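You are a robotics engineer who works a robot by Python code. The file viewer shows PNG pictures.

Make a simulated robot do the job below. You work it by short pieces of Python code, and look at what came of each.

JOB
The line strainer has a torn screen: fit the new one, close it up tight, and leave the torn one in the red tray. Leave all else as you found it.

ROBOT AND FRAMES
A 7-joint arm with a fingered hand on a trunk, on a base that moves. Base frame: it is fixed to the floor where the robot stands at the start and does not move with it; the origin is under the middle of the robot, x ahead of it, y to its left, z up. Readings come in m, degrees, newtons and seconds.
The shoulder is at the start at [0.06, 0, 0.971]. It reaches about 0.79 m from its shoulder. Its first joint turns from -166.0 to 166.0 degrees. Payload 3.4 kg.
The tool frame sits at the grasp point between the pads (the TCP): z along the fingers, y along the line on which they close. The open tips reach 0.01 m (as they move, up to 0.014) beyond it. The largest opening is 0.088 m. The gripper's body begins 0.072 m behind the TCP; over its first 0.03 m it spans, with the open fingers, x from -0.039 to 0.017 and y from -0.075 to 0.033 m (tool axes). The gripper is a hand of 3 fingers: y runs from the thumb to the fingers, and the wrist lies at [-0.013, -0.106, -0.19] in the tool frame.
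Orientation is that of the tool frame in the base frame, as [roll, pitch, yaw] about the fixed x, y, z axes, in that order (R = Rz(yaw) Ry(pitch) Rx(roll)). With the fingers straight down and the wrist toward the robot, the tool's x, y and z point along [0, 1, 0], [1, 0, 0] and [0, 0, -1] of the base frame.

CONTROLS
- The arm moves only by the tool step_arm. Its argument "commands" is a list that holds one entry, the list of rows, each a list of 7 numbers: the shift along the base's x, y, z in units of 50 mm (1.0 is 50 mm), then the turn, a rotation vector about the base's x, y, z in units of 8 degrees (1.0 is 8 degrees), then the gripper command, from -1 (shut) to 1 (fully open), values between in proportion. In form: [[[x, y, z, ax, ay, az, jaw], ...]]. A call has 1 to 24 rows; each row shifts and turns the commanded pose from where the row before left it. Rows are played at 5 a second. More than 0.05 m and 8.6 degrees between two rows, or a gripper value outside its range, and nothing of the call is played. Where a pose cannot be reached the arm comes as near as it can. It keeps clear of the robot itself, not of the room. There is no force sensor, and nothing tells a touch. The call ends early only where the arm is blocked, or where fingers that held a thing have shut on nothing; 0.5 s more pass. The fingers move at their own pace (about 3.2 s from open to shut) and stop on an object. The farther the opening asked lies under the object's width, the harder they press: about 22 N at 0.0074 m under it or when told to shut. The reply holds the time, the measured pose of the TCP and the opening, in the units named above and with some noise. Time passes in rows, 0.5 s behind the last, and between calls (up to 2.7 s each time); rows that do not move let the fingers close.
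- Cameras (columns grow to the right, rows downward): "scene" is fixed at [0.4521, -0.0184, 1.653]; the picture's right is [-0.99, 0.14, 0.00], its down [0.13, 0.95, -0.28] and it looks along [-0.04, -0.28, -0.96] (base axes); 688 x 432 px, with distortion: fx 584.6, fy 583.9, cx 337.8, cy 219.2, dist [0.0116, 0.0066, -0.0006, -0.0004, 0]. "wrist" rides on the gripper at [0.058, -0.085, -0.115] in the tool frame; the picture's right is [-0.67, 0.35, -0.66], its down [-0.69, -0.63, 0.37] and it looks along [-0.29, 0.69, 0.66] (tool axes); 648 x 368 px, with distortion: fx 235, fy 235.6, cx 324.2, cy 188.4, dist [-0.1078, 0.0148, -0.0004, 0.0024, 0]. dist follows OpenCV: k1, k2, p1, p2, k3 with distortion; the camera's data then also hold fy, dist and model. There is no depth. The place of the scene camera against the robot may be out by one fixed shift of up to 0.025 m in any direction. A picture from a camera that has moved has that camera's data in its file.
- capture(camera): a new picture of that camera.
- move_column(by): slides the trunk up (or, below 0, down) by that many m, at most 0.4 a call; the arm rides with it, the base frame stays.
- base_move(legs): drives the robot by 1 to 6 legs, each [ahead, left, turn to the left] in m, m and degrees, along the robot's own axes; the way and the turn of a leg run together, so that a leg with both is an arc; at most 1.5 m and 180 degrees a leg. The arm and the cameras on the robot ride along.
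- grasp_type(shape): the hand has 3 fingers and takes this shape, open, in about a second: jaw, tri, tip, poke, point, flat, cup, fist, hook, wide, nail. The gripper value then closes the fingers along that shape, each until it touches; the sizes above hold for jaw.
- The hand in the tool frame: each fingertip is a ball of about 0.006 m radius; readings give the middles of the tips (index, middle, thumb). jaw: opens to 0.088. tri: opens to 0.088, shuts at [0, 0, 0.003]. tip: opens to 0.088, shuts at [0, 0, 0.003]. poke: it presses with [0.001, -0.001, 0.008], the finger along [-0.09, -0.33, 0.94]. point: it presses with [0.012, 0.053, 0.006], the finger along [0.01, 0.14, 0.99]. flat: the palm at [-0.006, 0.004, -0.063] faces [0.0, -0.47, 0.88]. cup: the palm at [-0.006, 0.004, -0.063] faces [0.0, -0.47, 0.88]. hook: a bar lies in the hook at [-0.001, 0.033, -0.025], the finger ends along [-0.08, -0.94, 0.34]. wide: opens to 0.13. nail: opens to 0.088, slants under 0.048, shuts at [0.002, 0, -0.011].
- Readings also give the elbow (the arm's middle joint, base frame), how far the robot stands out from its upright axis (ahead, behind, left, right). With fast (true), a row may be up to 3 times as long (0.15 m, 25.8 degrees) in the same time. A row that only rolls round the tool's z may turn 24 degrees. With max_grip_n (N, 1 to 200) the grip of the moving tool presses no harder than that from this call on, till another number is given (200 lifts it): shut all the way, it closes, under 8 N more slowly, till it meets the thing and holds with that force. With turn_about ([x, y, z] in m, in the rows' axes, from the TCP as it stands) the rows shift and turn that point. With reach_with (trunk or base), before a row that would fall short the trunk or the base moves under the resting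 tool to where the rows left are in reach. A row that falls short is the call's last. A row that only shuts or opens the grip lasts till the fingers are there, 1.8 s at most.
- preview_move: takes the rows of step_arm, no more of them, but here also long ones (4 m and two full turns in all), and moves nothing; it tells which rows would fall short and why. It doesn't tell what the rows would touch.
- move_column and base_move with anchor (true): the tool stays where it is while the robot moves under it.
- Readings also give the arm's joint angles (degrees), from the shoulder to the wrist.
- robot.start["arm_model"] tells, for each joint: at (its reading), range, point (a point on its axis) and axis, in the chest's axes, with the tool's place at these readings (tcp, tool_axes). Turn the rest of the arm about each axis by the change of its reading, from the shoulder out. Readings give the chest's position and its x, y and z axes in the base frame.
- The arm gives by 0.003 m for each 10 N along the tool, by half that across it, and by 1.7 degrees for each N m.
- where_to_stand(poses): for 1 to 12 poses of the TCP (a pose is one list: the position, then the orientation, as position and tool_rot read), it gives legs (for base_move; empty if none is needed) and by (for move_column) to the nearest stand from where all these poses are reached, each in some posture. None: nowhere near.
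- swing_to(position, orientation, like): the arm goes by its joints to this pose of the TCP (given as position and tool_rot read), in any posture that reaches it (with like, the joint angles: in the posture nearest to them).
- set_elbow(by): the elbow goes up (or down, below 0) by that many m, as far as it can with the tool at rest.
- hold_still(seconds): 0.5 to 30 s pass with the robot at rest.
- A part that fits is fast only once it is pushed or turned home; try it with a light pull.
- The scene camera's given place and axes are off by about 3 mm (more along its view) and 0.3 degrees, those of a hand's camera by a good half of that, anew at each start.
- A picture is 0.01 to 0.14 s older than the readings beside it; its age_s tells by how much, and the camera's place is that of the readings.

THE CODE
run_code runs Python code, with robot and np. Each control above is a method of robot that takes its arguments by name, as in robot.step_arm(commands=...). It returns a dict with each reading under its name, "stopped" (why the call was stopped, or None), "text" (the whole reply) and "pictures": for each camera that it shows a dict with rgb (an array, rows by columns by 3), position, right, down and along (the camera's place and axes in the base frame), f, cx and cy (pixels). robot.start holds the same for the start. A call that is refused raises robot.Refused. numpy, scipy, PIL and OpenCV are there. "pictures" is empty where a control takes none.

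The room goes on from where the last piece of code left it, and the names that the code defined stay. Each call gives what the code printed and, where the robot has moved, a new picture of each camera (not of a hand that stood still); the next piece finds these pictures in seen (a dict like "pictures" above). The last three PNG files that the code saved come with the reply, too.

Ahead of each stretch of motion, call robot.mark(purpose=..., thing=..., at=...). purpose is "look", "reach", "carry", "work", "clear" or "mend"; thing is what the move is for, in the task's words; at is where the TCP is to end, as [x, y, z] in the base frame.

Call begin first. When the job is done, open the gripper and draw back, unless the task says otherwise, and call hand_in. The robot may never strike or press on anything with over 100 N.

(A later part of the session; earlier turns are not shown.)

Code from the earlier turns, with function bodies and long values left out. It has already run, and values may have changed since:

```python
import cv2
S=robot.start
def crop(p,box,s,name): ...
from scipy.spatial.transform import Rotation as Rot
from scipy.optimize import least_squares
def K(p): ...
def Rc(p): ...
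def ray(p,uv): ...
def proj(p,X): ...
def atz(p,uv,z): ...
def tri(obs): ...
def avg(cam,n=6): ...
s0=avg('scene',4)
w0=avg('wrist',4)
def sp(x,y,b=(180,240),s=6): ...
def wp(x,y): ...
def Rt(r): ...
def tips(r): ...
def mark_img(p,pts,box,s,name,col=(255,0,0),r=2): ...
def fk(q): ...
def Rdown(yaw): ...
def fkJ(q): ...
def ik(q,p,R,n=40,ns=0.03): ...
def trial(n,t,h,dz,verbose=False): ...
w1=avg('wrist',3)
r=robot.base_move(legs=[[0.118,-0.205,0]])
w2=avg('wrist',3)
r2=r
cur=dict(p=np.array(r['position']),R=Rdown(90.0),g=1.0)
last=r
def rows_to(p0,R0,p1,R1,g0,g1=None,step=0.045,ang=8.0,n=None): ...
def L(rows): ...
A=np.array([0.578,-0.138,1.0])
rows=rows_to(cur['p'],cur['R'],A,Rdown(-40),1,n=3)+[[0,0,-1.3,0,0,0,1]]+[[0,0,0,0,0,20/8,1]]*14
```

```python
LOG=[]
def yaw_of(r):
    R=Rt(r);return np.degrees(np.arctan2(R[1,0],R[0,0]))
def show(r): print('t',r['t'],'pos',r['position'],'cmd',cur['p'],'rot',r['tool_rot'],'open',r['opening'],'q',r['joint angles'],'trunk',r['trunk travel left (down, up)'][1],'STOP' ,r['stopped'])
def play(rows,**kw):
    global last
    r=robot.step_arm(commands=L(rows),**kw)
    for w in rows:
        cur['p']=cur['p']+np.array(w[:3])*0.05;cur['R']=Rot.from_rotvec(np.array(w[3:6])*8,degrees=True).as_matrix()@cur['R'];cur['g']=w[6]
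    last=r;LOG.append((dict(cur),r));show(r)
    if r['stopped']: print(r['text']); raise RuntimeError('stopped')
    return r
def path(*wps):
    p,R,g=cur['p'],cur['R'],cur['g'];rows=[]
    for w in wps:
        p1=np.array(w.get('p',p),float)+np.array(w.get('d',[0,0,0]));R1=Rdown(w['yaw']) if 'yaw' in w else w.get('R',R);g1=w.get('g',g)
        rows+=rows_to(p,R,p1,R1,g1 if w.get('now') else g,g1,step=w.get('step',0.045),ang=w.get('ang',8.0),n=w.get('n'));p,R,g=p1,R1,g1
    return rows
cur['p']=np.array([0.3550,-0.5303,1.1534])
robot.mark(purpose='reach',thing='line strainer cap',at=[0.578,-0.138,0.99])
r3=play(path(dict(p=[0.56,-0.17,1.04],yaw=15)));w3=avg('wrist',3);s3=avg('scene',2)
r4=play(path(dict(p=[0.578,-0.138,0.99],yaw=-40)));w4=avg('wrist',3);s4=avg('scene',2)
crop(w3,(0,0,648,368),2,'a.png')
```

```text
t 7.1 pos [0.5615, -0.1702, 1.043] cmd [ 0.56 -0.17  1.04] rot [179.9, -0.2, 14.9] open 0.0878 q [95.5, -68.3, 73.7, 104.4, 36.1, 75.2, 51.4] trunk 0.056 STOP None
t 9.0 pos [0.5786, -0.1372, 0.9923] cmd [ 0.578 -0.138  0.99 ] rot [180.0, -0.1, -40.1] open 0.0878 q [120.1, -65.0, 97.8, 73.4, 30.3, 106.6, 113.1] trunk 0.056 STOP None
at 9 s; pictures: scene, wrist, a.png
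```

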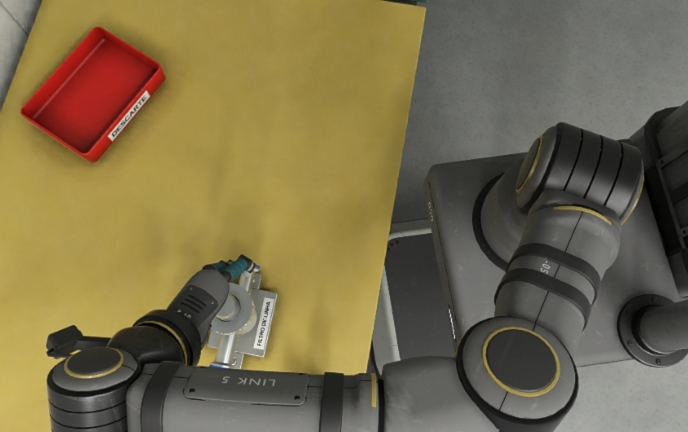

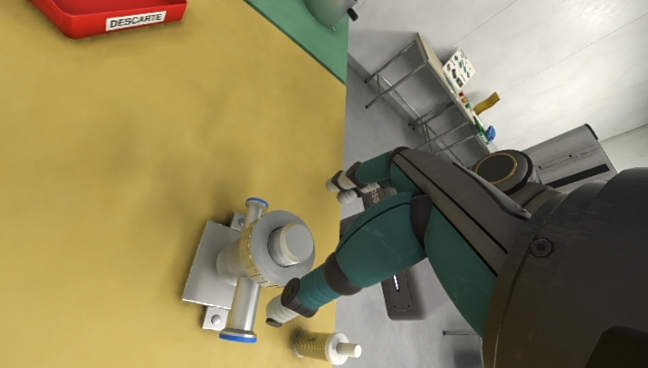

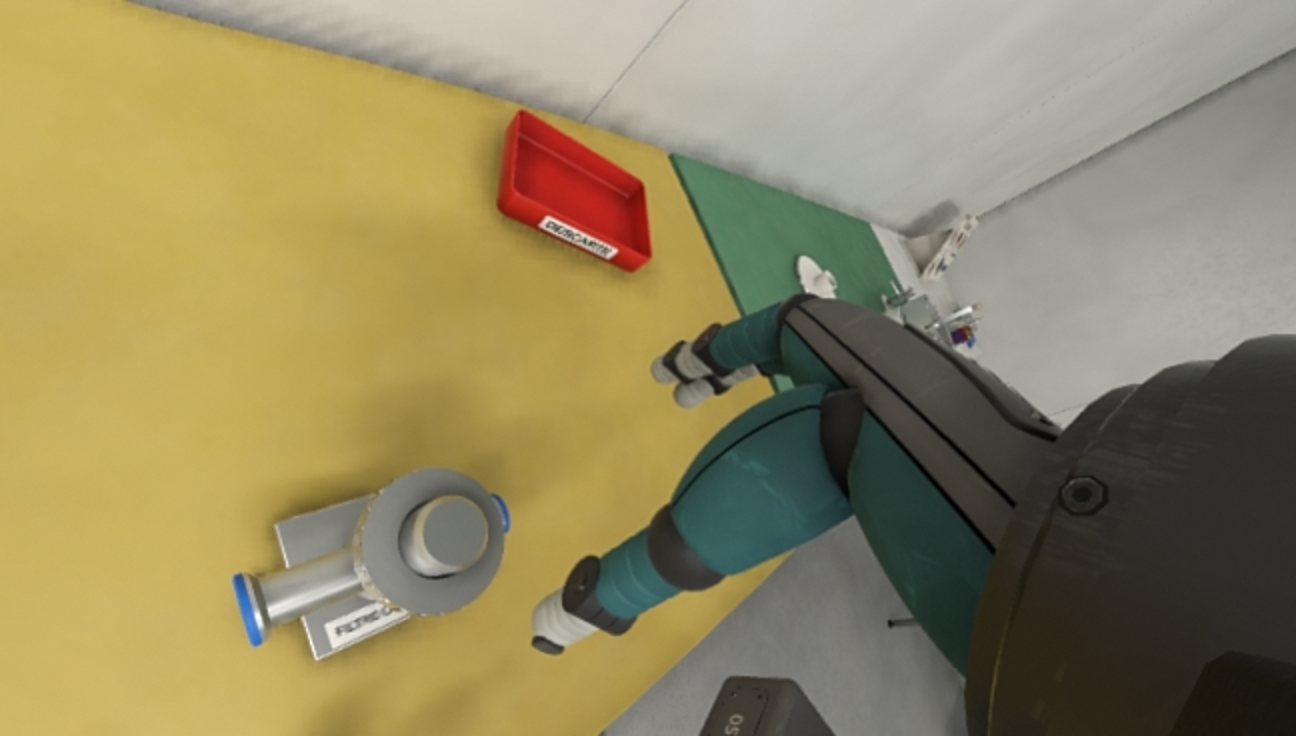

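```python
B3=(105,220,265,340);B4=(170,185,370,368)
crop(w3,B3,8,'a.png');crop(w4,B4,6,'b.png')
for r,w in((S,w0),(r2,w2),(r3,w3),(r4,w4)):
    print(Rt(r).T@(w['position']-r['position']),(Rc(w)@Rt(r)).ravel())
    if r['pictures']: print('  ',Rt(r).T@(r['pictures']['wrist']['position']-r['position']),r['pictures']['wrist']['position']-w['position'])
    print('   fk',np.array(r['chest position'])+np.array(r['chest axes']).T@fk(np.array(r['joint angles']))[0],r['chest position'])
```

```text
[ 0.058  -0.0845 -0.1158] [-0.6691  0.3489 -0.6561 -0.6866 -0.6284  0.3658 -0.2846  0.6953  0.66  ]
   [ 0.058  -0.0845 -0.1158] [0. 0. 0.]
   fk [ 0.2377 -0.3247  1.0638] [-0.0016, 0.0009, 0.9705]
[ 0.0581 -0.0854 -0.1158] [-0.67    0.3485 -0.6555 -0.6852 -0.6302  0.3652 -0.2858  0.6938  0.661 ]
   fk [ 0.3555 -0.5302  1.154 ] [0.1167, -0.2042, 1.0608]
[ 0.0584 -0.0862 -0.113 ] [-0.6687  0.3455 -0.6583 -0.6855 -0.6293  0.366  -0.2879  0.6961  0.6577]
   fk [ 0.5625 -0.171   1.0417] [0.1177, -0.2036, 1.0615]
[ 0.0588 -0.0839 -0.1149] [-0.6691  0.3474 -0.657  -0.6858 -0.6293  0.3656 -0.2864  0.6951  0.6594]
   fk [ 0.5798 -0.1375  0.9912] [0.118, -0.2026, 1.0594]
at 9 s; pictures: a.png, b.png
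```

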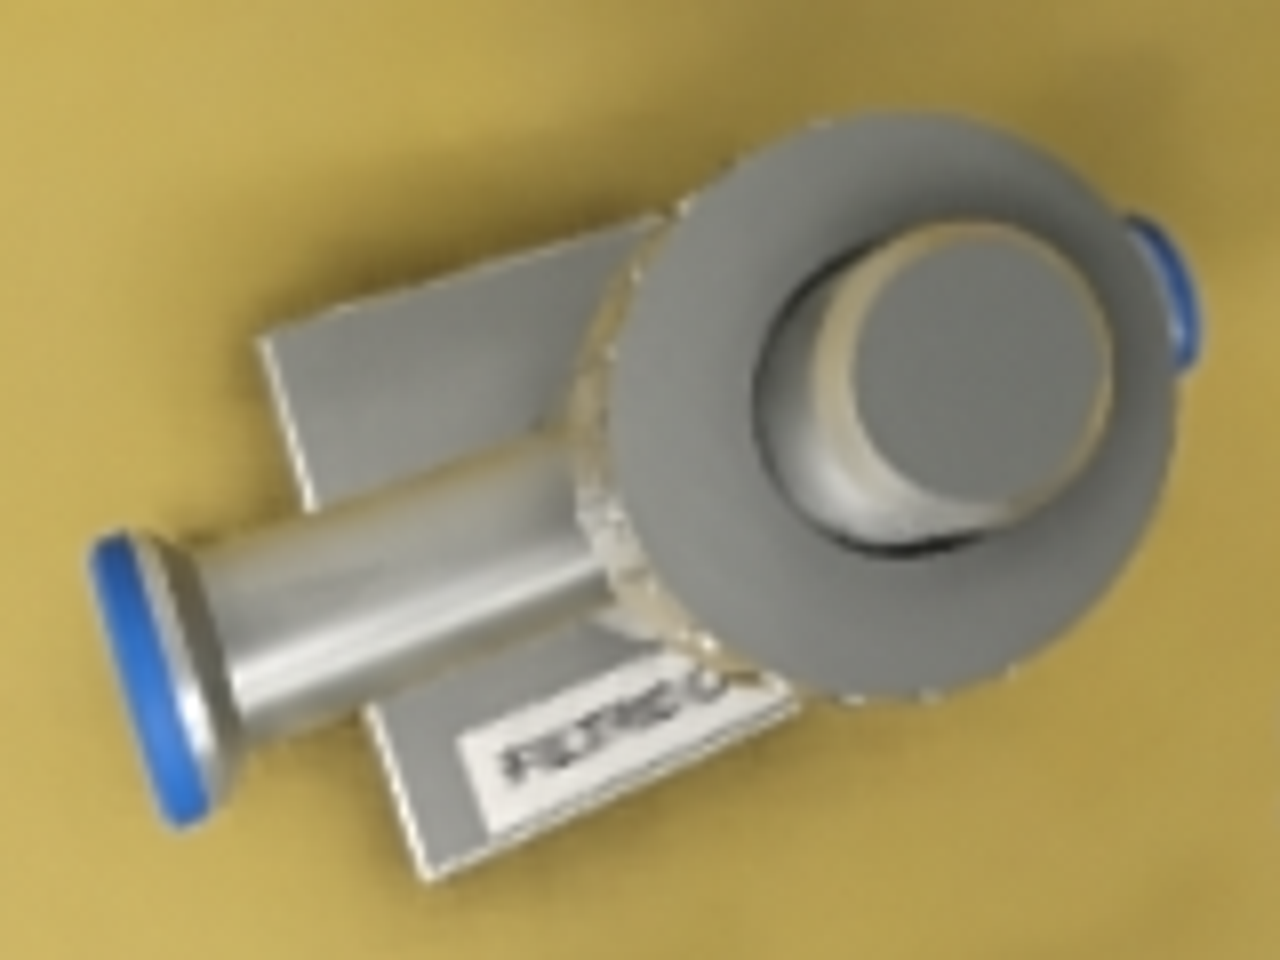

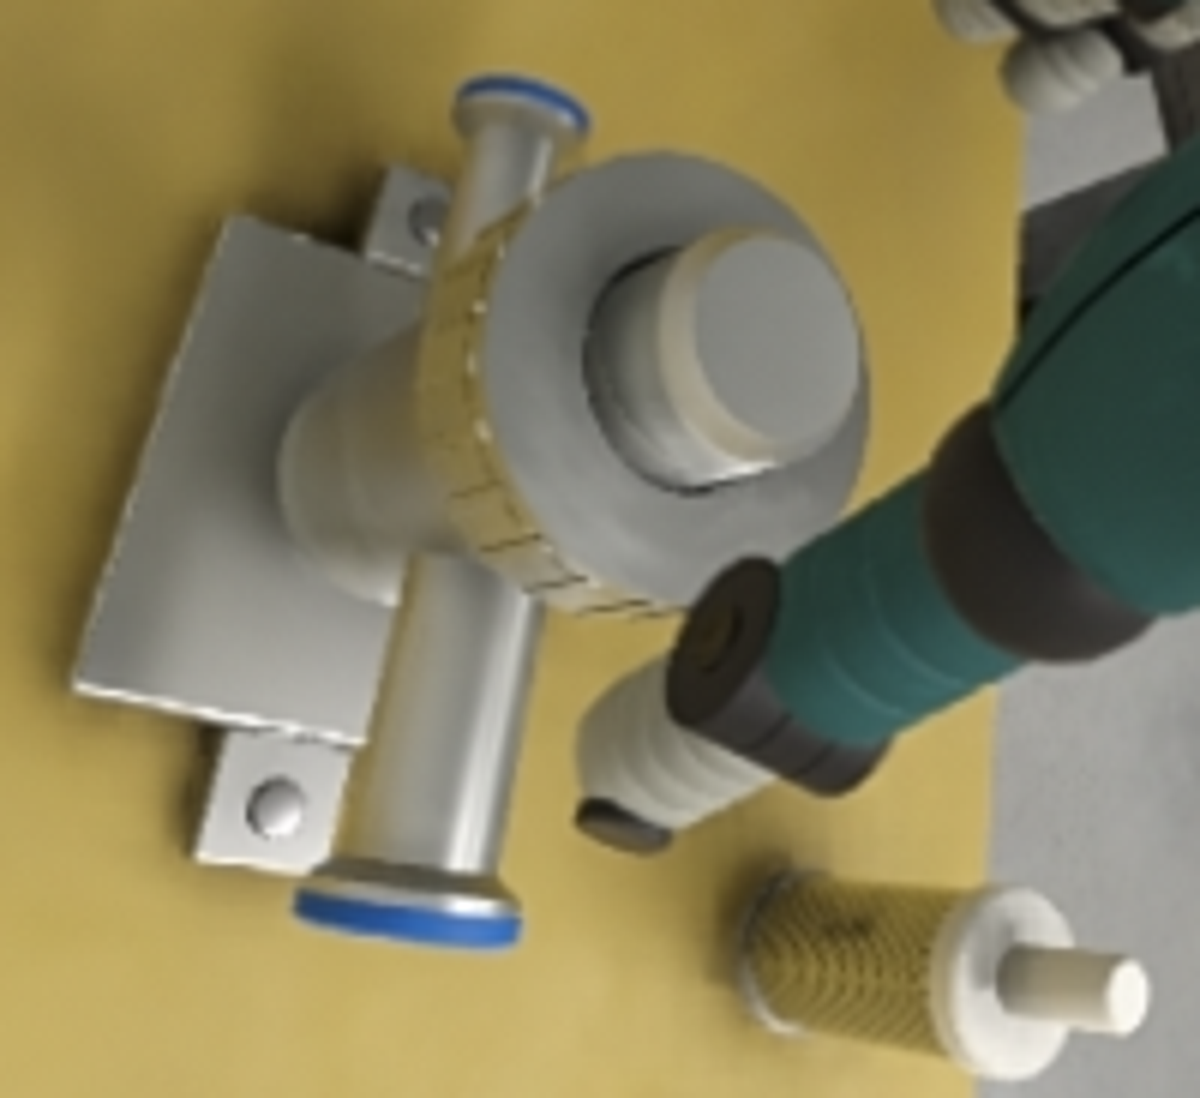

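```python
MT=np.array([0.0583,-0.085,-0.1153]);MR=Rot.from_matrix(np.array([[-0.6692,0.3478,-0.6566],[-0.6858,-0.6293,0.3656],[-0.286,0.695,0.6596]])).as_matrix()
def toolpose(w):
    R=Rot.from_matrix(Rc(w).T@MR).as_matrix();return w['position']-R@MT,R
for w in(w0,w1,w2,w3,w4): p,R=toolpose(w);print(p,Rot.from_matrix(R).as_euler('xyz',degrees=True))
CAL=np.zeros(12)
def cor(p,c=None):
    c=CAL if c is None else c;c=c[:6] if p['f']<300 else c[6:]
    q=dict(p);R=Rc(p);R2=cv2.Rodrigues(np.array(c[3:6],float))[0]@R
    q['position']=p['position']+R.T@c[:3];q['right'],q['down'],q['along']=R2;return q
cs=lambda x,y:(s0,sp(x,y));c0=lambda x,y:(w0,wp(x,y));c1=lambda x,y:(w1,sp(x,y,(140,0),6));c2=lambda x,y:(w2,sp(x,y,(0,0),7));c3=lambda x,y:(w3,sp(x,y,B3,8));c4=lambda x,y:(w4,sp(x,y,B4,6))
ct=lambda x,y:(s0,sp(x,y,(0,0),5));ct2=lambda x,y:(w2,sp(x,y,(245,95),8));ct3=lambda x,y:(w3,sp(x,y,(0,0),2))
PT={'PA':[cs(503,700),c0(492,488),c1(397,583),c2(622,297),c3(428,880)],'PB':[cs(585,320),c0(643,738),c1(510,772),c2(752,557)],'PC':[cs(168,638),c3(260,342),c4(77,685)],'PD':[c2(1043,530),c4(230,217)],
'knob':[cs(265,394),c3(978,370),c4(778,340),c0(915,243),c1(702,415)],'stem':[cs(820,892),c0(283,122),c1(216,352),c4(1128,995)],
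'lab1':[ct(540,682),ct2(203,230),ct3(546,215)],'lab2':[ct(735,453),ct2(262,478),ct3(618,250)],'lab3':[ct(751,480),ct2(232,503),ct3(610,260)],'lab4':[ct(561,707),ct2(176,258),ct3(539,226)]}
def edges(p,c,r,z,rng=2.0,angs=range(0,360,6),thr=6,keep=None):
    pc=cor(p);im=cv2.GaussianBlur(p['rgb'].astype(np.float32),(0,0),0.5);out=[]
    for a in np.radians(list(angs)):
        f=lambda a,r:proj(pc,[c[0]+r*np.cos(a),c[1]+r*np.sin(a),z])[0]
        u=f(a,r);t=f(a+.01,r)-u;n=np.array([t[1],-t[0]]);n/=np.linalg.norm(n)
        if n@(f(a,r*1.05)-u)<0:n=-n
        s=np.arange(-rng-1,rng+1.01,0.125);P=(u+s[:,None]*n).astype(np.float32)
        v=cv2.remap(im,P[None,:,0],P[None,:,1],cv2.INTER_CUBIC)[0];g=np.linalg.norm(v[16:]-v[:-16],axis=1);i=g.argmax()
        if g[i]>thr and 0<i<len(g)-1 and (keep is None or keep(v[0],v[-1])): out.append((p,P[i+8].astype(float)))
    return out
def bundle(PT,CI,known=[],fix=False):
    global CAL
    names=list(PT);X0=[tri([(cor(p),u) for p,u in PT[n]])[0] for n in names];cn=list(CI)
    x0=np.r_[CAL,np.ravel(X0),np.ravel([CI[n][0] for n in cn])]
    und={id(u):Rc(p)@ray(p,u)[1] for n in cn for p,u in CI[n][1]}
    def res(x):
        c=x[:12];cache={}
        def g(p):
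            if id(p) not in cache: cache[id(p)]=cor(p,c)
            return cache[id(p)]
        o=[(c-CAL)*1e6 if fix else c/np.r_[[.0015]*3,[.003]*3,[.02]*3,[.005]*3]]
        for i,n in enumerate(names):
            for p,u in PT[n]: o.append((proj(g(p),x[12+3*i:15+3*i])[0]-u)/0.5)
        for p,u,X,sg in known: o.append((proj(g(p),X)[0]-u)/sg)
        for i,n in enumerate(cn):
            cx,cy,z,r=x[12+3*len(names)+4*i:][:4]
            for p,u in CI[n][1]:
                q=g(p);d=Rc(q).T@und[id(u)];l=(z-q['position'][2])/d[2];X=q['position']+l*d
                o.append([(np.hypot(X[0]-cx,X[1]-cy)-r)/l*p['f']/0.8])
        return np.concatenate(o)
    s=least_squares(res,x0,loss='soft_l1',x_scale=1e-3);x=s.x;CAL=x[:12];sd=np.sqrt(np.diag(np.linalg.pinv(s.jac.T@s.jac)))
    print('cal',CAL,'rms',np.sqrt(np.mean(s.fun**2)));out={}
    for i,n in enumerate(names): out[n]=x[12+3*i:15+3*i];print(n,out[n],sd[12+3*i:15+3*i])
    for i,n in enumerate(cn): k=12+3*len(names)+4*i;out[n]=x[k:k+4];print(n,out[n],sd[k:k+4],len(CI[n][1]))
    return out
o=bundle(PT,{})
yel=lambda v:(v[0]+v[1])/2-v[2]
gy=lambda a,b:yel(a)<22 and yel(b)>35 and a.mean()>70
c=o['knob'][:2];zz=o['knob'][2]-0.018;rr=0.031
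for rng in(4,2):
    CI={'cap':([*c,zz,rr],sum([edges(p,c,rr,zz,rng,keep=gy) for p in(s0,w0,w1,w3,w4)],[]))}
    o=bundle(PT,CI);c=o['cap'][:2];zz,rr=o['cap'][2:]
def circ(c,r,z,n=48): a=np.linspace(0,2*np.pi,n,endpoint=False);return np.c_[c[0]+r*np.cos(a),c[1]+r*np.sin(a),np.full(n,z)]
P=np.r_[circ(c,rr,zz),circ(c,rr,zz-0.02),circ(c,0.013,o['knob'][2])]
mark_img(cor(w4),P,B4,6,'a.png');mark_img(cor(w3),P,B3,8,'b.png')
```

```text
[ 0.2376 -0.3255  1.0637] [-179.9851   -0.033    90.0845]
[ 0.2384 -0.3254  1.1522] [179.9739  -0.0861  89.9509]
[ 0.3542 -0.5306  1.1539] [179.9915  -0.0502  89.8713]
[ 0.561  -0.1693  1.041 ] [179.7746  -0.1177  14.8267]
[ 0.5783 -0.1384  0.9919] [179.9834  -0.0839 -40.1142]
cal [-0.0011 -0.001  -0.0006 -0.0009 -0.0008 -0.0008 -0.005  -0.0064  0.0107
 -0.0012 -0.0008 -0.0024] rms 0.4513116350539885
PA [ 0.5499 -0.0852  0.8264] [0.0007 0.0007 0.0024]
PB [ 0.522  -0.169   0.8257] [0.0009 0.0007 0.0024]
PC [ 0.624  -0.1098  0.8256] [0.0006 0.0006 0.0036]
PD [ 0.5964 -0.1933  0.8258] [0.0007 0.0007 0.0026]
knob [ 0.5729 -0.1392  0.9672] [0.0005 0.0005 0.0021]
stem [ 0.4813 -0.0325  0.9174] [0.0008 0.0008 0.0021]
lab1 [ 0.7422 -0.4336  0.8453] [0.001  0.0011 0.0027]
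lab2 [ 0.6809 -0.5007  0.8463] [0.001  0.0011 0.0027]
lab3 [ 0.6802 -0.5003  0.8301] [0.001  0.0012 0.0027]
lab4 [ 0.7414 -0.433   0.8294] [0.0011 0.0012 0.0029]
cal [-0.0011 -0.0017 -0.0003 -0.     -0.0014 -0.0037 -0.0045 -0.0065  0.0119
 -0.001   0.0008 -0.005 ] rms 1.5201729968555244
PA [ 0.5509 -0.0857  0.8276] [0.0007 0.0006 0.0023]
PB [ 0.5229 -0.1692  0.8269] [0.0009 0.0007 0.0024]
PC [ 0.6245 -0.1105  0.8279] [0.0005 0.0006 0.0033]
PD [ 0.5968 -0.1938  0.8277] [0.0007 0.0006 0.0025]
knob [ 0.5734 -0.1396  0.968 ] [0.0005 0.0004 0.002 ]
stem [ 0.4823 -0.0331  0.9183] [0.0007 0.0006 0.002 ]
lab1 [ 0.742  -0.4339  0.8466] [0.001  0.001  0.0026]
lab2 [ 0.6807 -0.5008  0.8475] [0.001  0.0011 0.0026]
lab3 [ 0.68   -0.5003  0.8313] [0.001  0.0011 0.0026]
lab4 [ 0.7412 -0.4333  0.8307] [0.0011 0.0011 0.0027]
cap [ 0.5738 -0.1398  0.9491  0.0301] [0.0003 0.0003 0.002  0.0001] 206
cal [-0.0009 -0.0017 -0.0002  0.0005 -0.0006 -0.0024 -0.0044 -0.0067  0.0119
 -0.0008  0.0005 -0.0041] rms 0.6404032709275956
PA [ 0.5504 -0.0855  0.8268] [0.0007 0.0006 0.0022]
PB [ 0.5225 -0.1692  0.8262] [0.0009 0.0006 0.0023]
PC [ 0.6242 -0.1103  0.8269] [0.0005 0.0006 0.0032]
PD [ 0.5965 -0.1936  0.8267] [0.0006 0.0006 0.0024]
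knob [ 0.5731 -0.1396  0.9676] [0.0005 0.0004 0.002 ]
stem [ 0.4818 -0.033   0.9179] [0.0007 0.0006 0.002 ]
lab1 [ 0.742  -0.4339  0.8457] [0.001  0.001  0.0025]
lab2 [ 0.6807 -0.5009  0.8466] [0.001  0.0011 0.0025]
lab3 [ 0.68   -0.5004  0.8304] [0.001  0.0011 0.0026]
lab4 [ 0.7412 -0.4333  0.8298] [0.0011 0.0012 0.0027]
cap [ 0.5735 -0.1397  0.9487  0.0301] [0.0003 0.0003 0.0019 0.0001] 203
at 9 s; pictures: a.png, b.png
```

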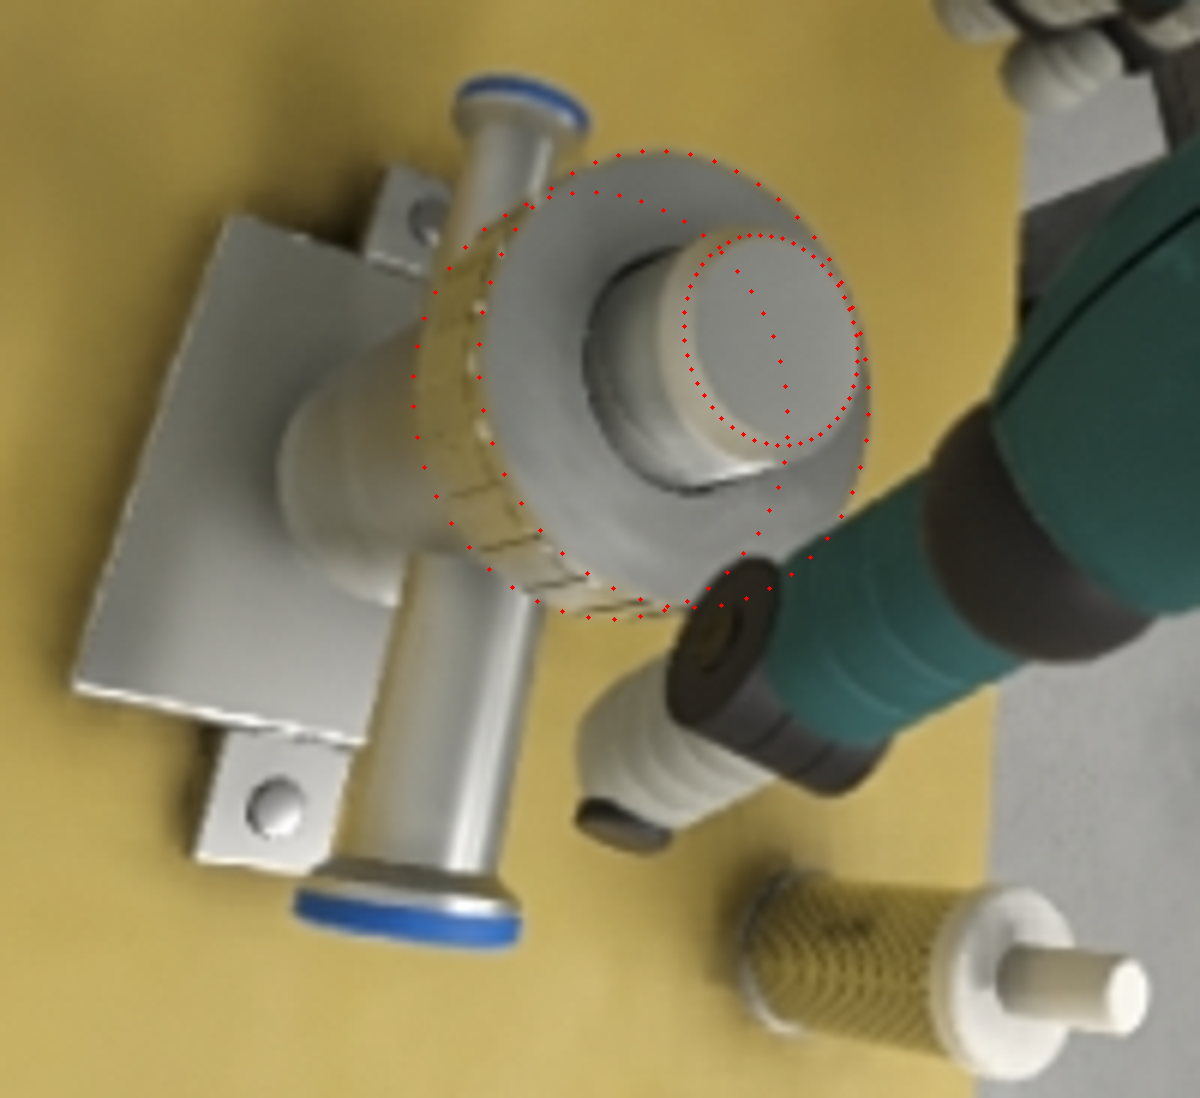

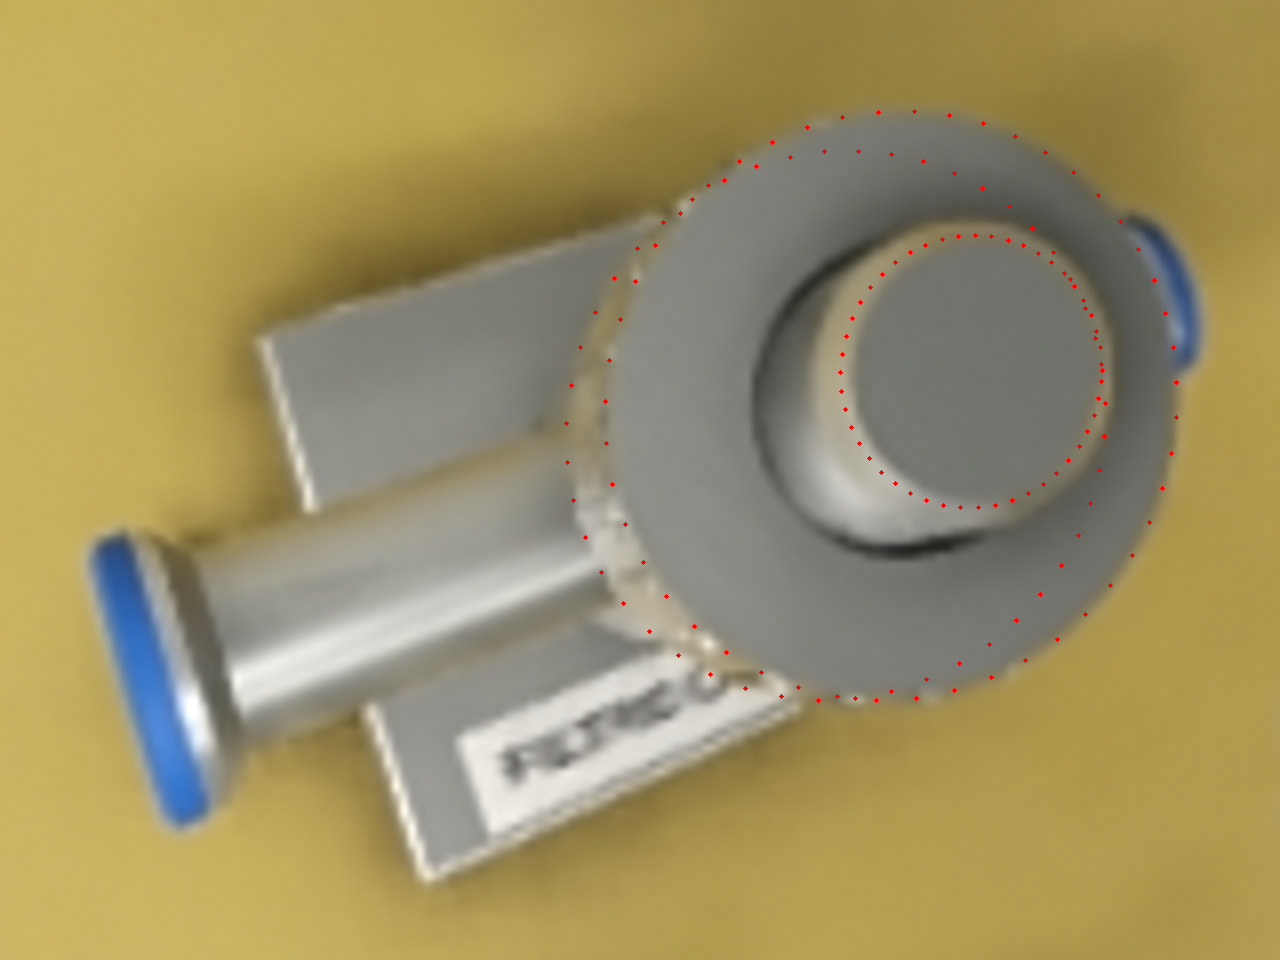

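```python
C=np.array([0.5734,-0.1397]);OFF=np.array([0.0007,0.0002,0.002])
robot.mark(purpose='reach',thing='line strainer cap',at=[0.5734,-0.1397,0.943])
r5=play(path(dict(p=np.r_[C,0.968]-OFF,yaw=-47,g=0.8,n=2),dict(p=np.r_[C,0.943]-OFF,yaw=-50,g=0.72,n=3)))
w5=avg('wrist',3);s5=avg('scene',2);print(r5['fingertips'],toolpose(w5)[0])
B5=(210,150,400,340)
def tipw(w,r): p,R=toolpose(w);return p+np.array(r['fingertips'])@R.T
mark_img(cor(w5),np.r_[P,tipw(w5,r5)],B5,6,'a.png')
```

```text
t 10.5 pos [0.5743, -0.139, 0.9417] cmd [ 0.5727 -0.1399  0.941 ] rot [179.7, -0.2, -50.2] open 0.078 q [123.7, -65.8, 106.1, 74.7, 32.3, 104.7, 125.4] trunk 0.056 STOP None
[[0.0047, 0.0455, 0.0037], [-0.009, 0.0442, 0.0032], [0.0002, -0.0438, 0.0027]] [ 0.5737 -0.1396  0.9426]
at 10 s; pictures: scene, wrist, a.png
```

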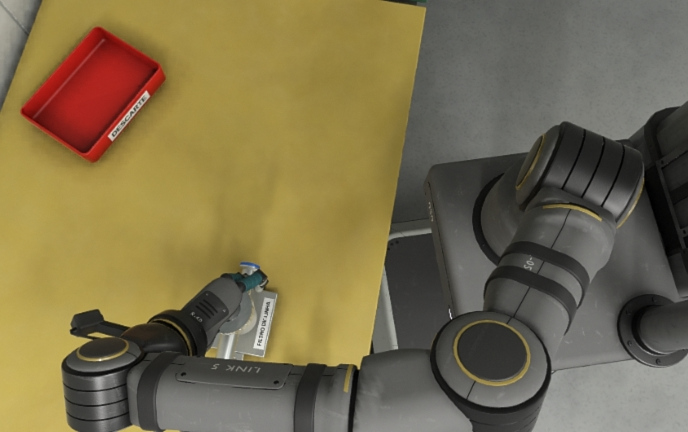

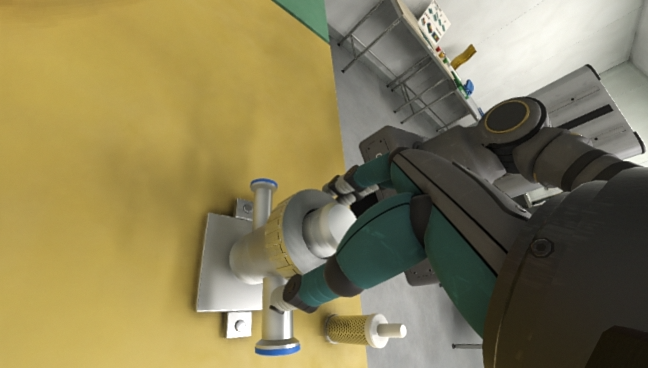

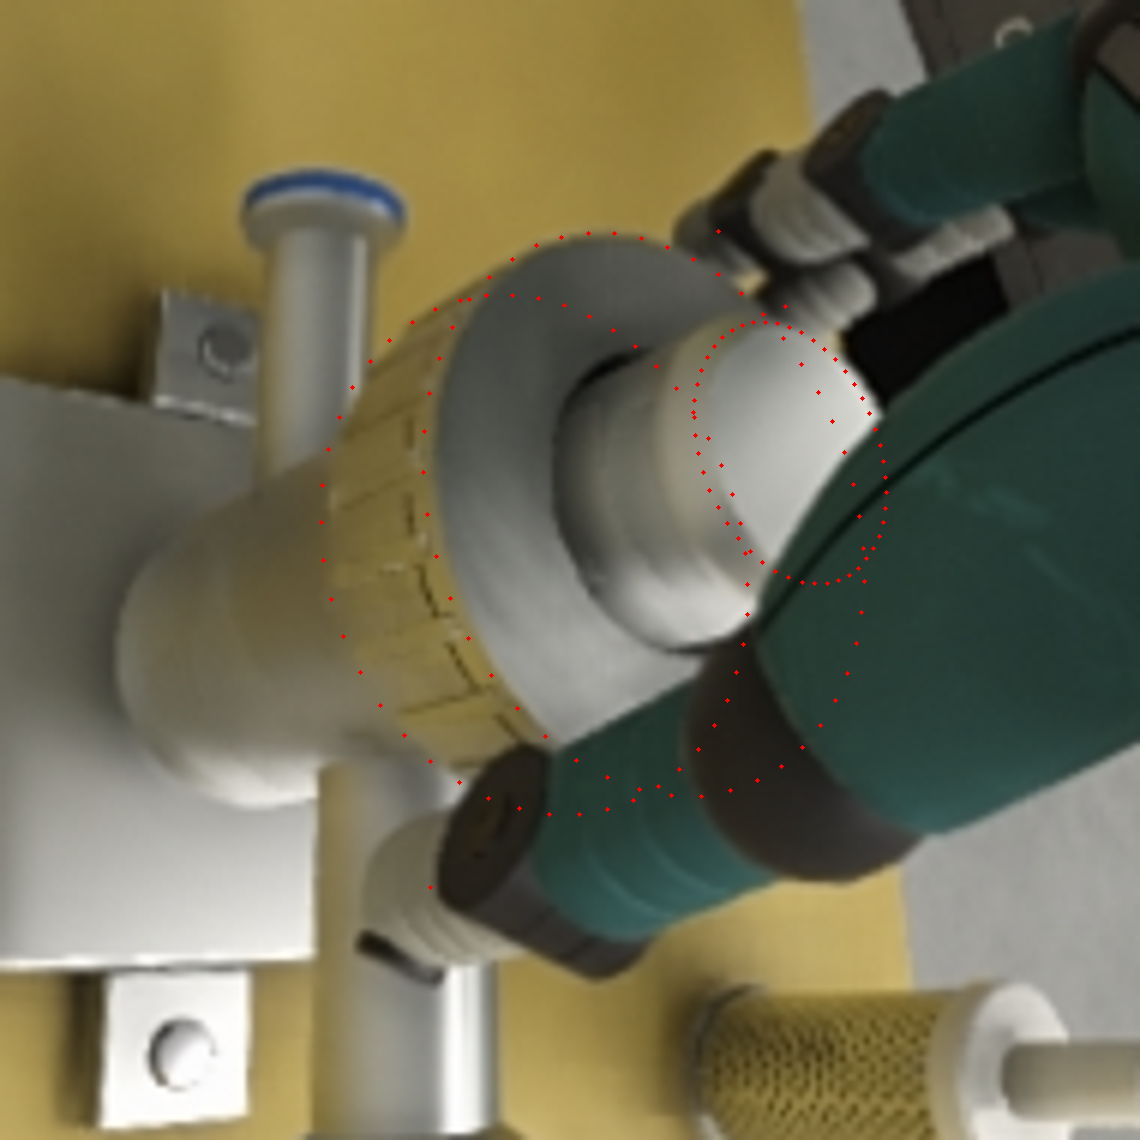

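```python
def grip(g,n=1,**kw): return play([[0,0,0,0,0,0,g]]*n,**kw)
robot.mark(purpose='work',thing='line strainer cap',at=[0.5734,-0.1397,0.943])
r6=grip(0.0,2);w6=avg('wrist',3);print(r6['fingertips'],toolpose(w6)[0])
r7=play([[0,0,0,0,0,a/8,0.0] for a in(4,7,12,14.5)]);w7=avg('wrist',3);print(r7['fingertips'],toolpose(w7)[0])
crop(w6,B5,6,'a.png');crop(w7,B5,6,'b.png')
```

```text
t 12.1 pos [0.5739, -0.139, 0.9418] cmd [ 0.5727 -0.1399  0.941 ] rot [179.8, -0.2, -50.3] open 0.0502 q [123.6, -65.8, 106.0, 74.8, 32.3, 104.6, 125.4] trunk 0.056 STOP None
[[0.0049, 0.0336, 0.0044], [-0.0093, 0.0327, 0.0028], [0.0008, -0.032, 0.0032]] [ 0.5733 -0.1396  0.9427]
t 13.4 pos [0.5722, -0.1408, 0.9436] cmd [ 0.5727 -0.1399  0.941 ] rot [-180.0, 0.1, -12.7] open 0.0498 q [107.7, -60.0, 103.3, 92.1, 22.1, 80.0, 97.4] trunk 0.056 STOP None
[[0.005, 0.033, 0.0032], [-0.009, 0.0316, 0.0039], [0.0001, -0.0319, 0.0026]] [ 0.5734 -0.1393  0.9409]
at 13 s; pictures: scene, wrist, a.png, b.png
```

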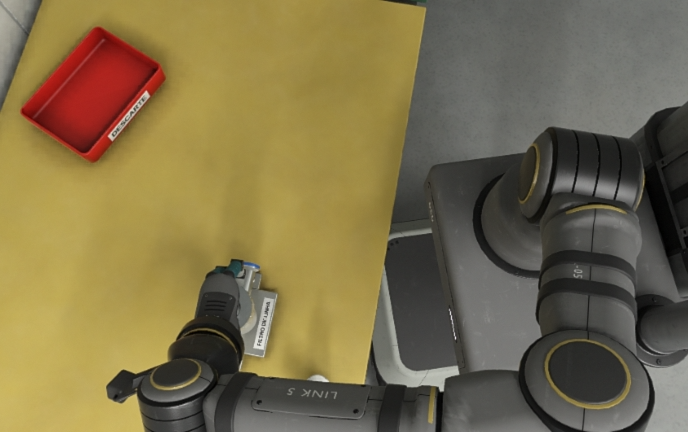

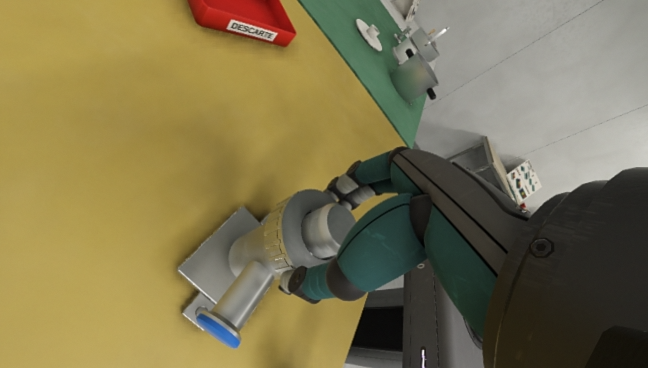

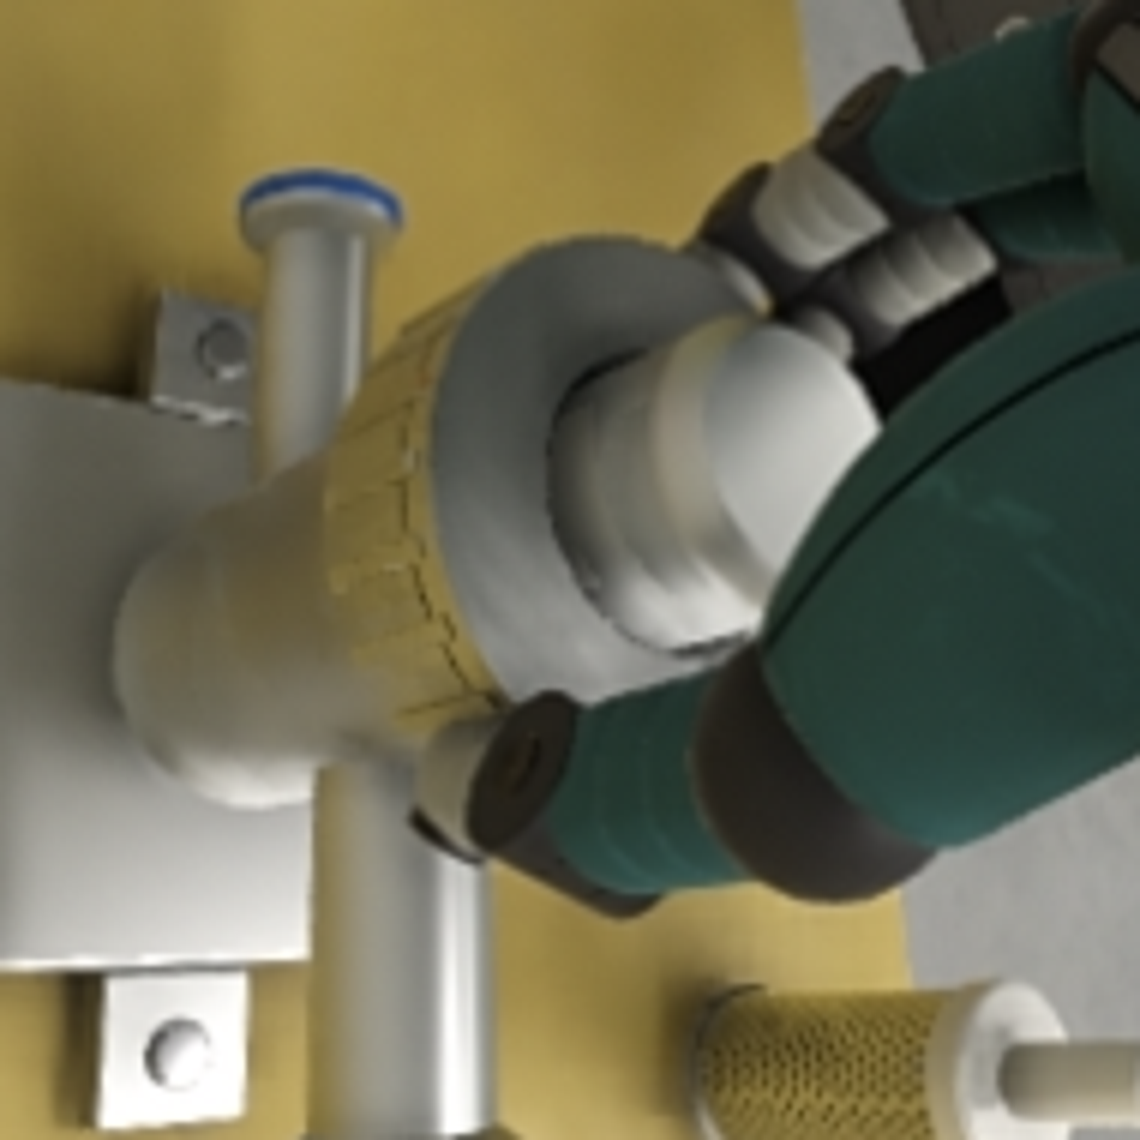

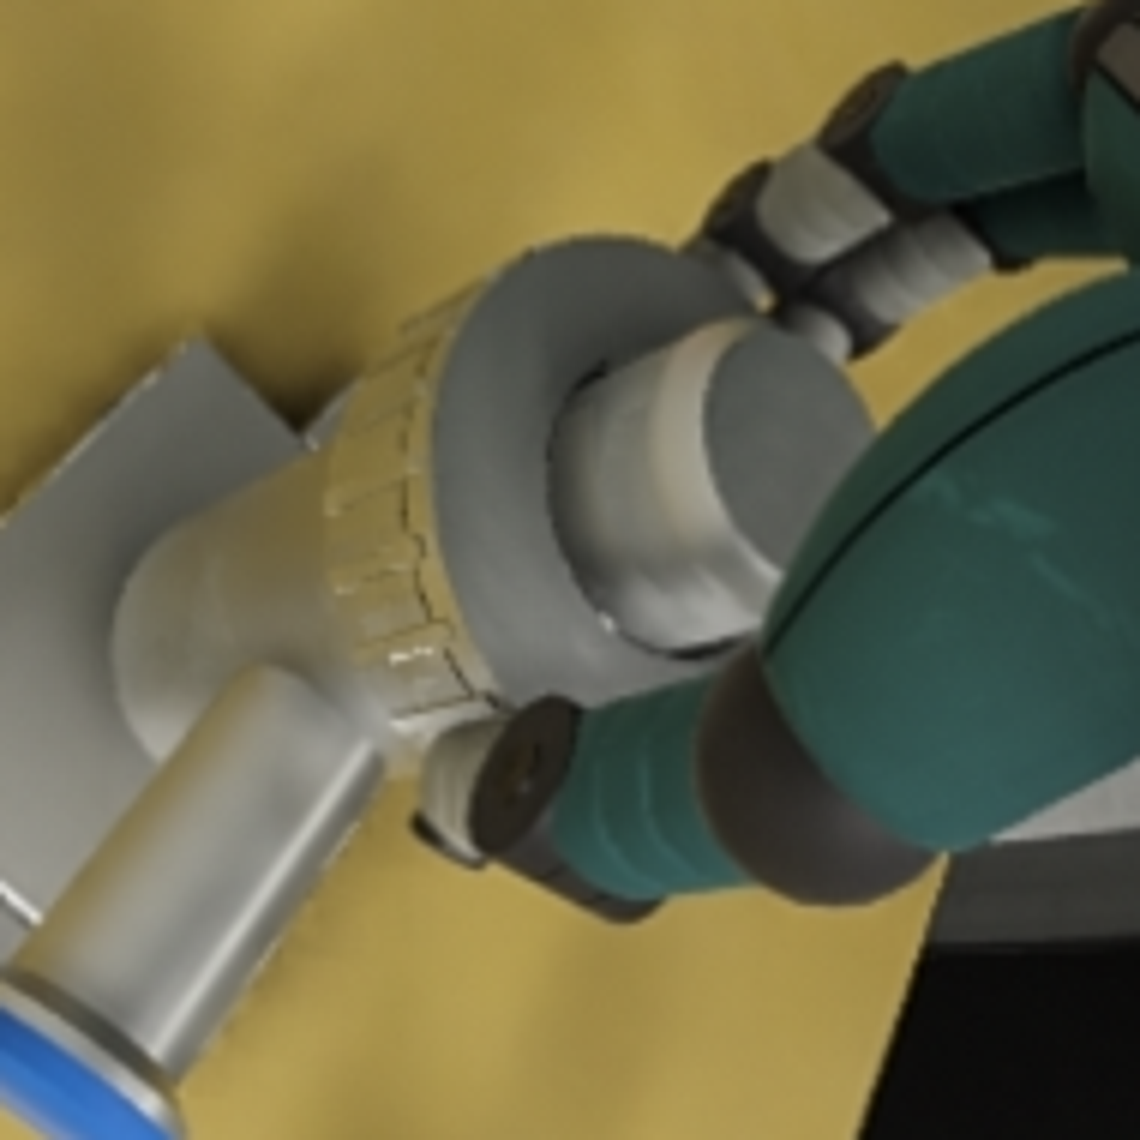

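```python
def turn_rows(deg,dz,g,rate=18):
    n=int(np.ceil(abs(deg)/rate))+1;w=np.ones(n);w[0]=w[-1]=0.5;w/=w.sum()
    return [[0,0,dz*a/0.05,0,0,deg*a/8,g] for a in w]
rows=turn_rows(242.5,0.002,0.0)
print(robot.preview_move(commands=L(rows))['text'])
try: r8=play(rows)
except robot.Refused as e:
    print('refused',e); r8=play(rows,fast=True)
w8=avg('wrist',3);s8=avg('scene',2);print(r8['fingertips'],toolpose(w8)[0])
mark_img(cor(w8),np.r_[P,tipw(w8,r8)],B5,6,'a.png')
```

```text
every row is in reach
fingertips at the last pose, as now bent (base frame): [[0.545, -0.122, 0.941], [0.555, -0.112, 0.94], [0.598, -0.16, 0.941]]
t 17.1 pos [0.5745, -0.1396, 0.9466] cmd [ 0.5727 -0.1399  0.943 ] rot [179.9, 0.0, -129.9] open 0.0495 q [147.2, -50.8, 127.9, 76.6, 51.9, 106.8, -161.4] trunk 0.056 STOP None
[[0.005, 0.033, 0.0032], [-0.0094, 0.0322, 0.0028], [0.0001, -0.0319, 0.0026]] [ 0.5743 -0.1415  0.9445]
at 17 s; pictures: scene, wrist, a.png
```

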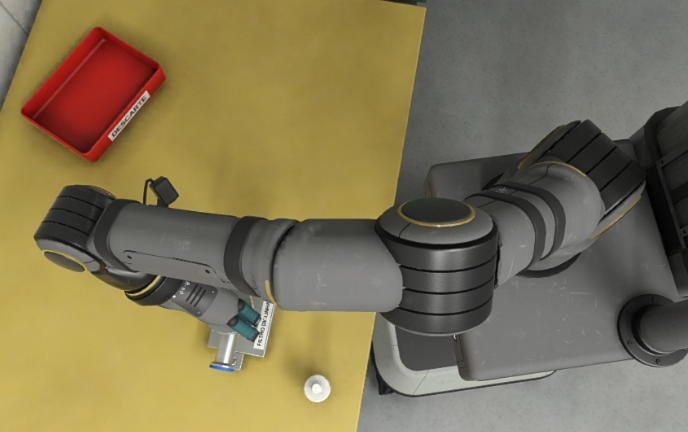

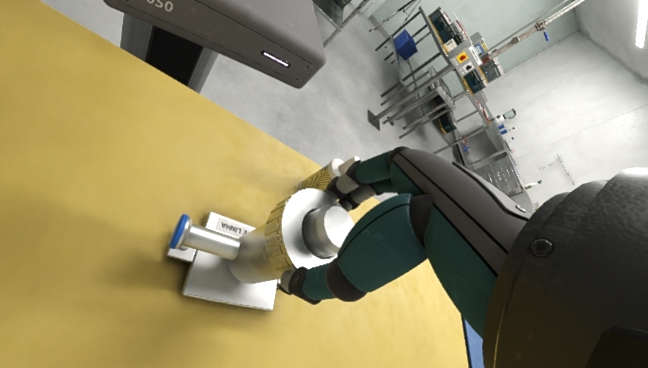

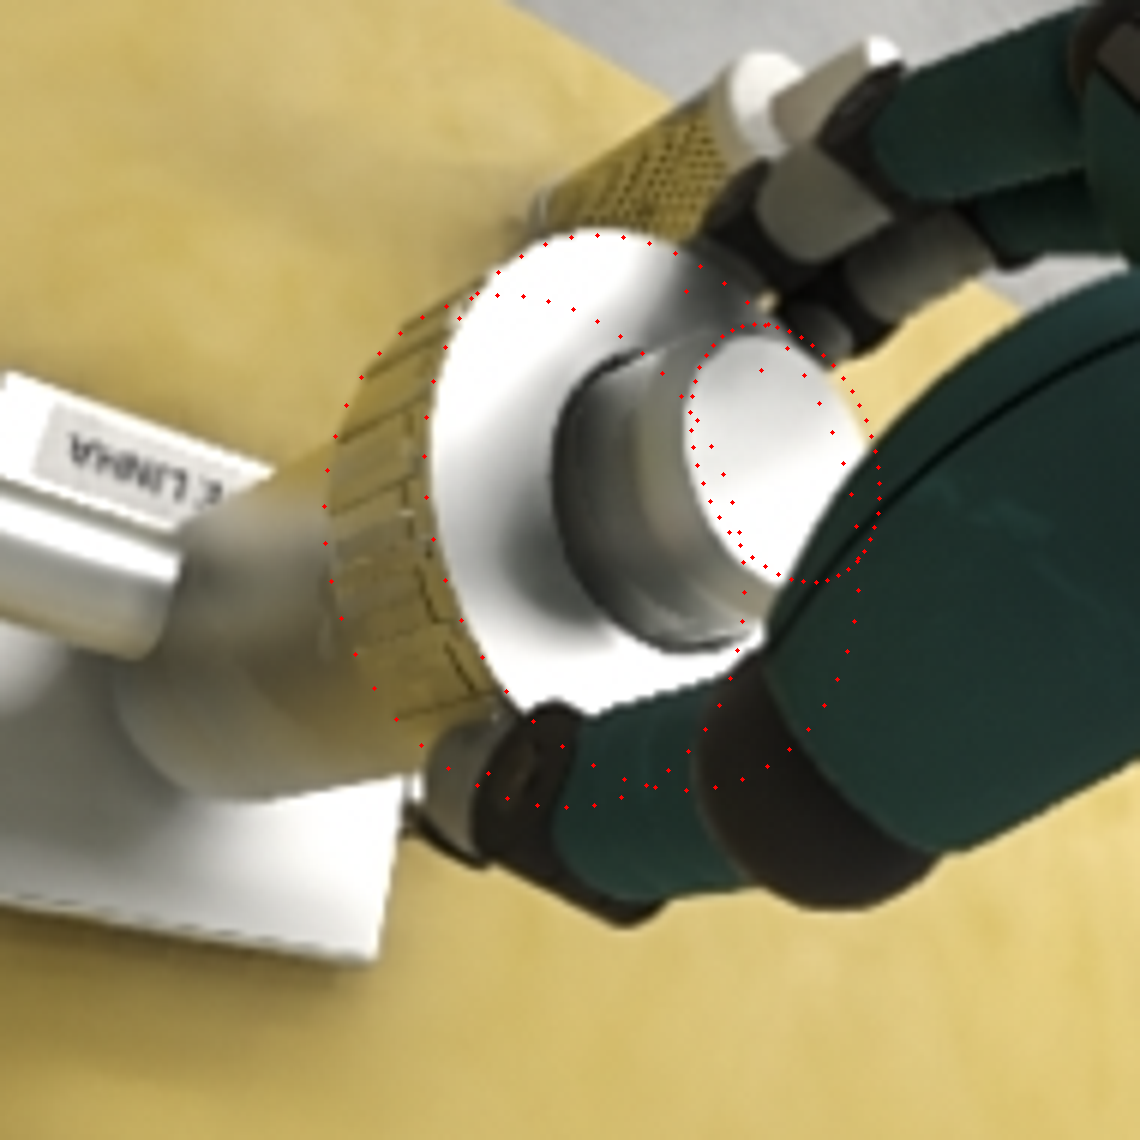

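```python
robot.mark(purpose='work',thing='line strainer ring nut',at=[0.5734,-0.1397,0.948])
r9=play(path(dict(d=[0,0,0.003],n=2)));w9=avg('wrist',3);print(r9['fingertips'],toolpose(w9)[0])
crop(w8,B5,6,'a.png');crop(w9,B5,6,'b.png')
```

```text
t 17.8 pos [0.5741, -0.1396, 0.9471] cmd [ 0.5727 -0.1399  0.946 ] rot [179.9, -0.1, -130.0] open 0.0495 q [147.0, -50.7, 127.7, 76.8, 51.8, 106.9, -161.3] trunk 0.056 STOP None
[[0.005, 0.033, 0.0032], [-0.0094, 0.0322, 0.0028], [-0.0008, -0.0324, 0.0024]] [ 0.5733 -0.1401  0.9466]
at 18 s; pictures: scene, wrist, a.png, b.png
```

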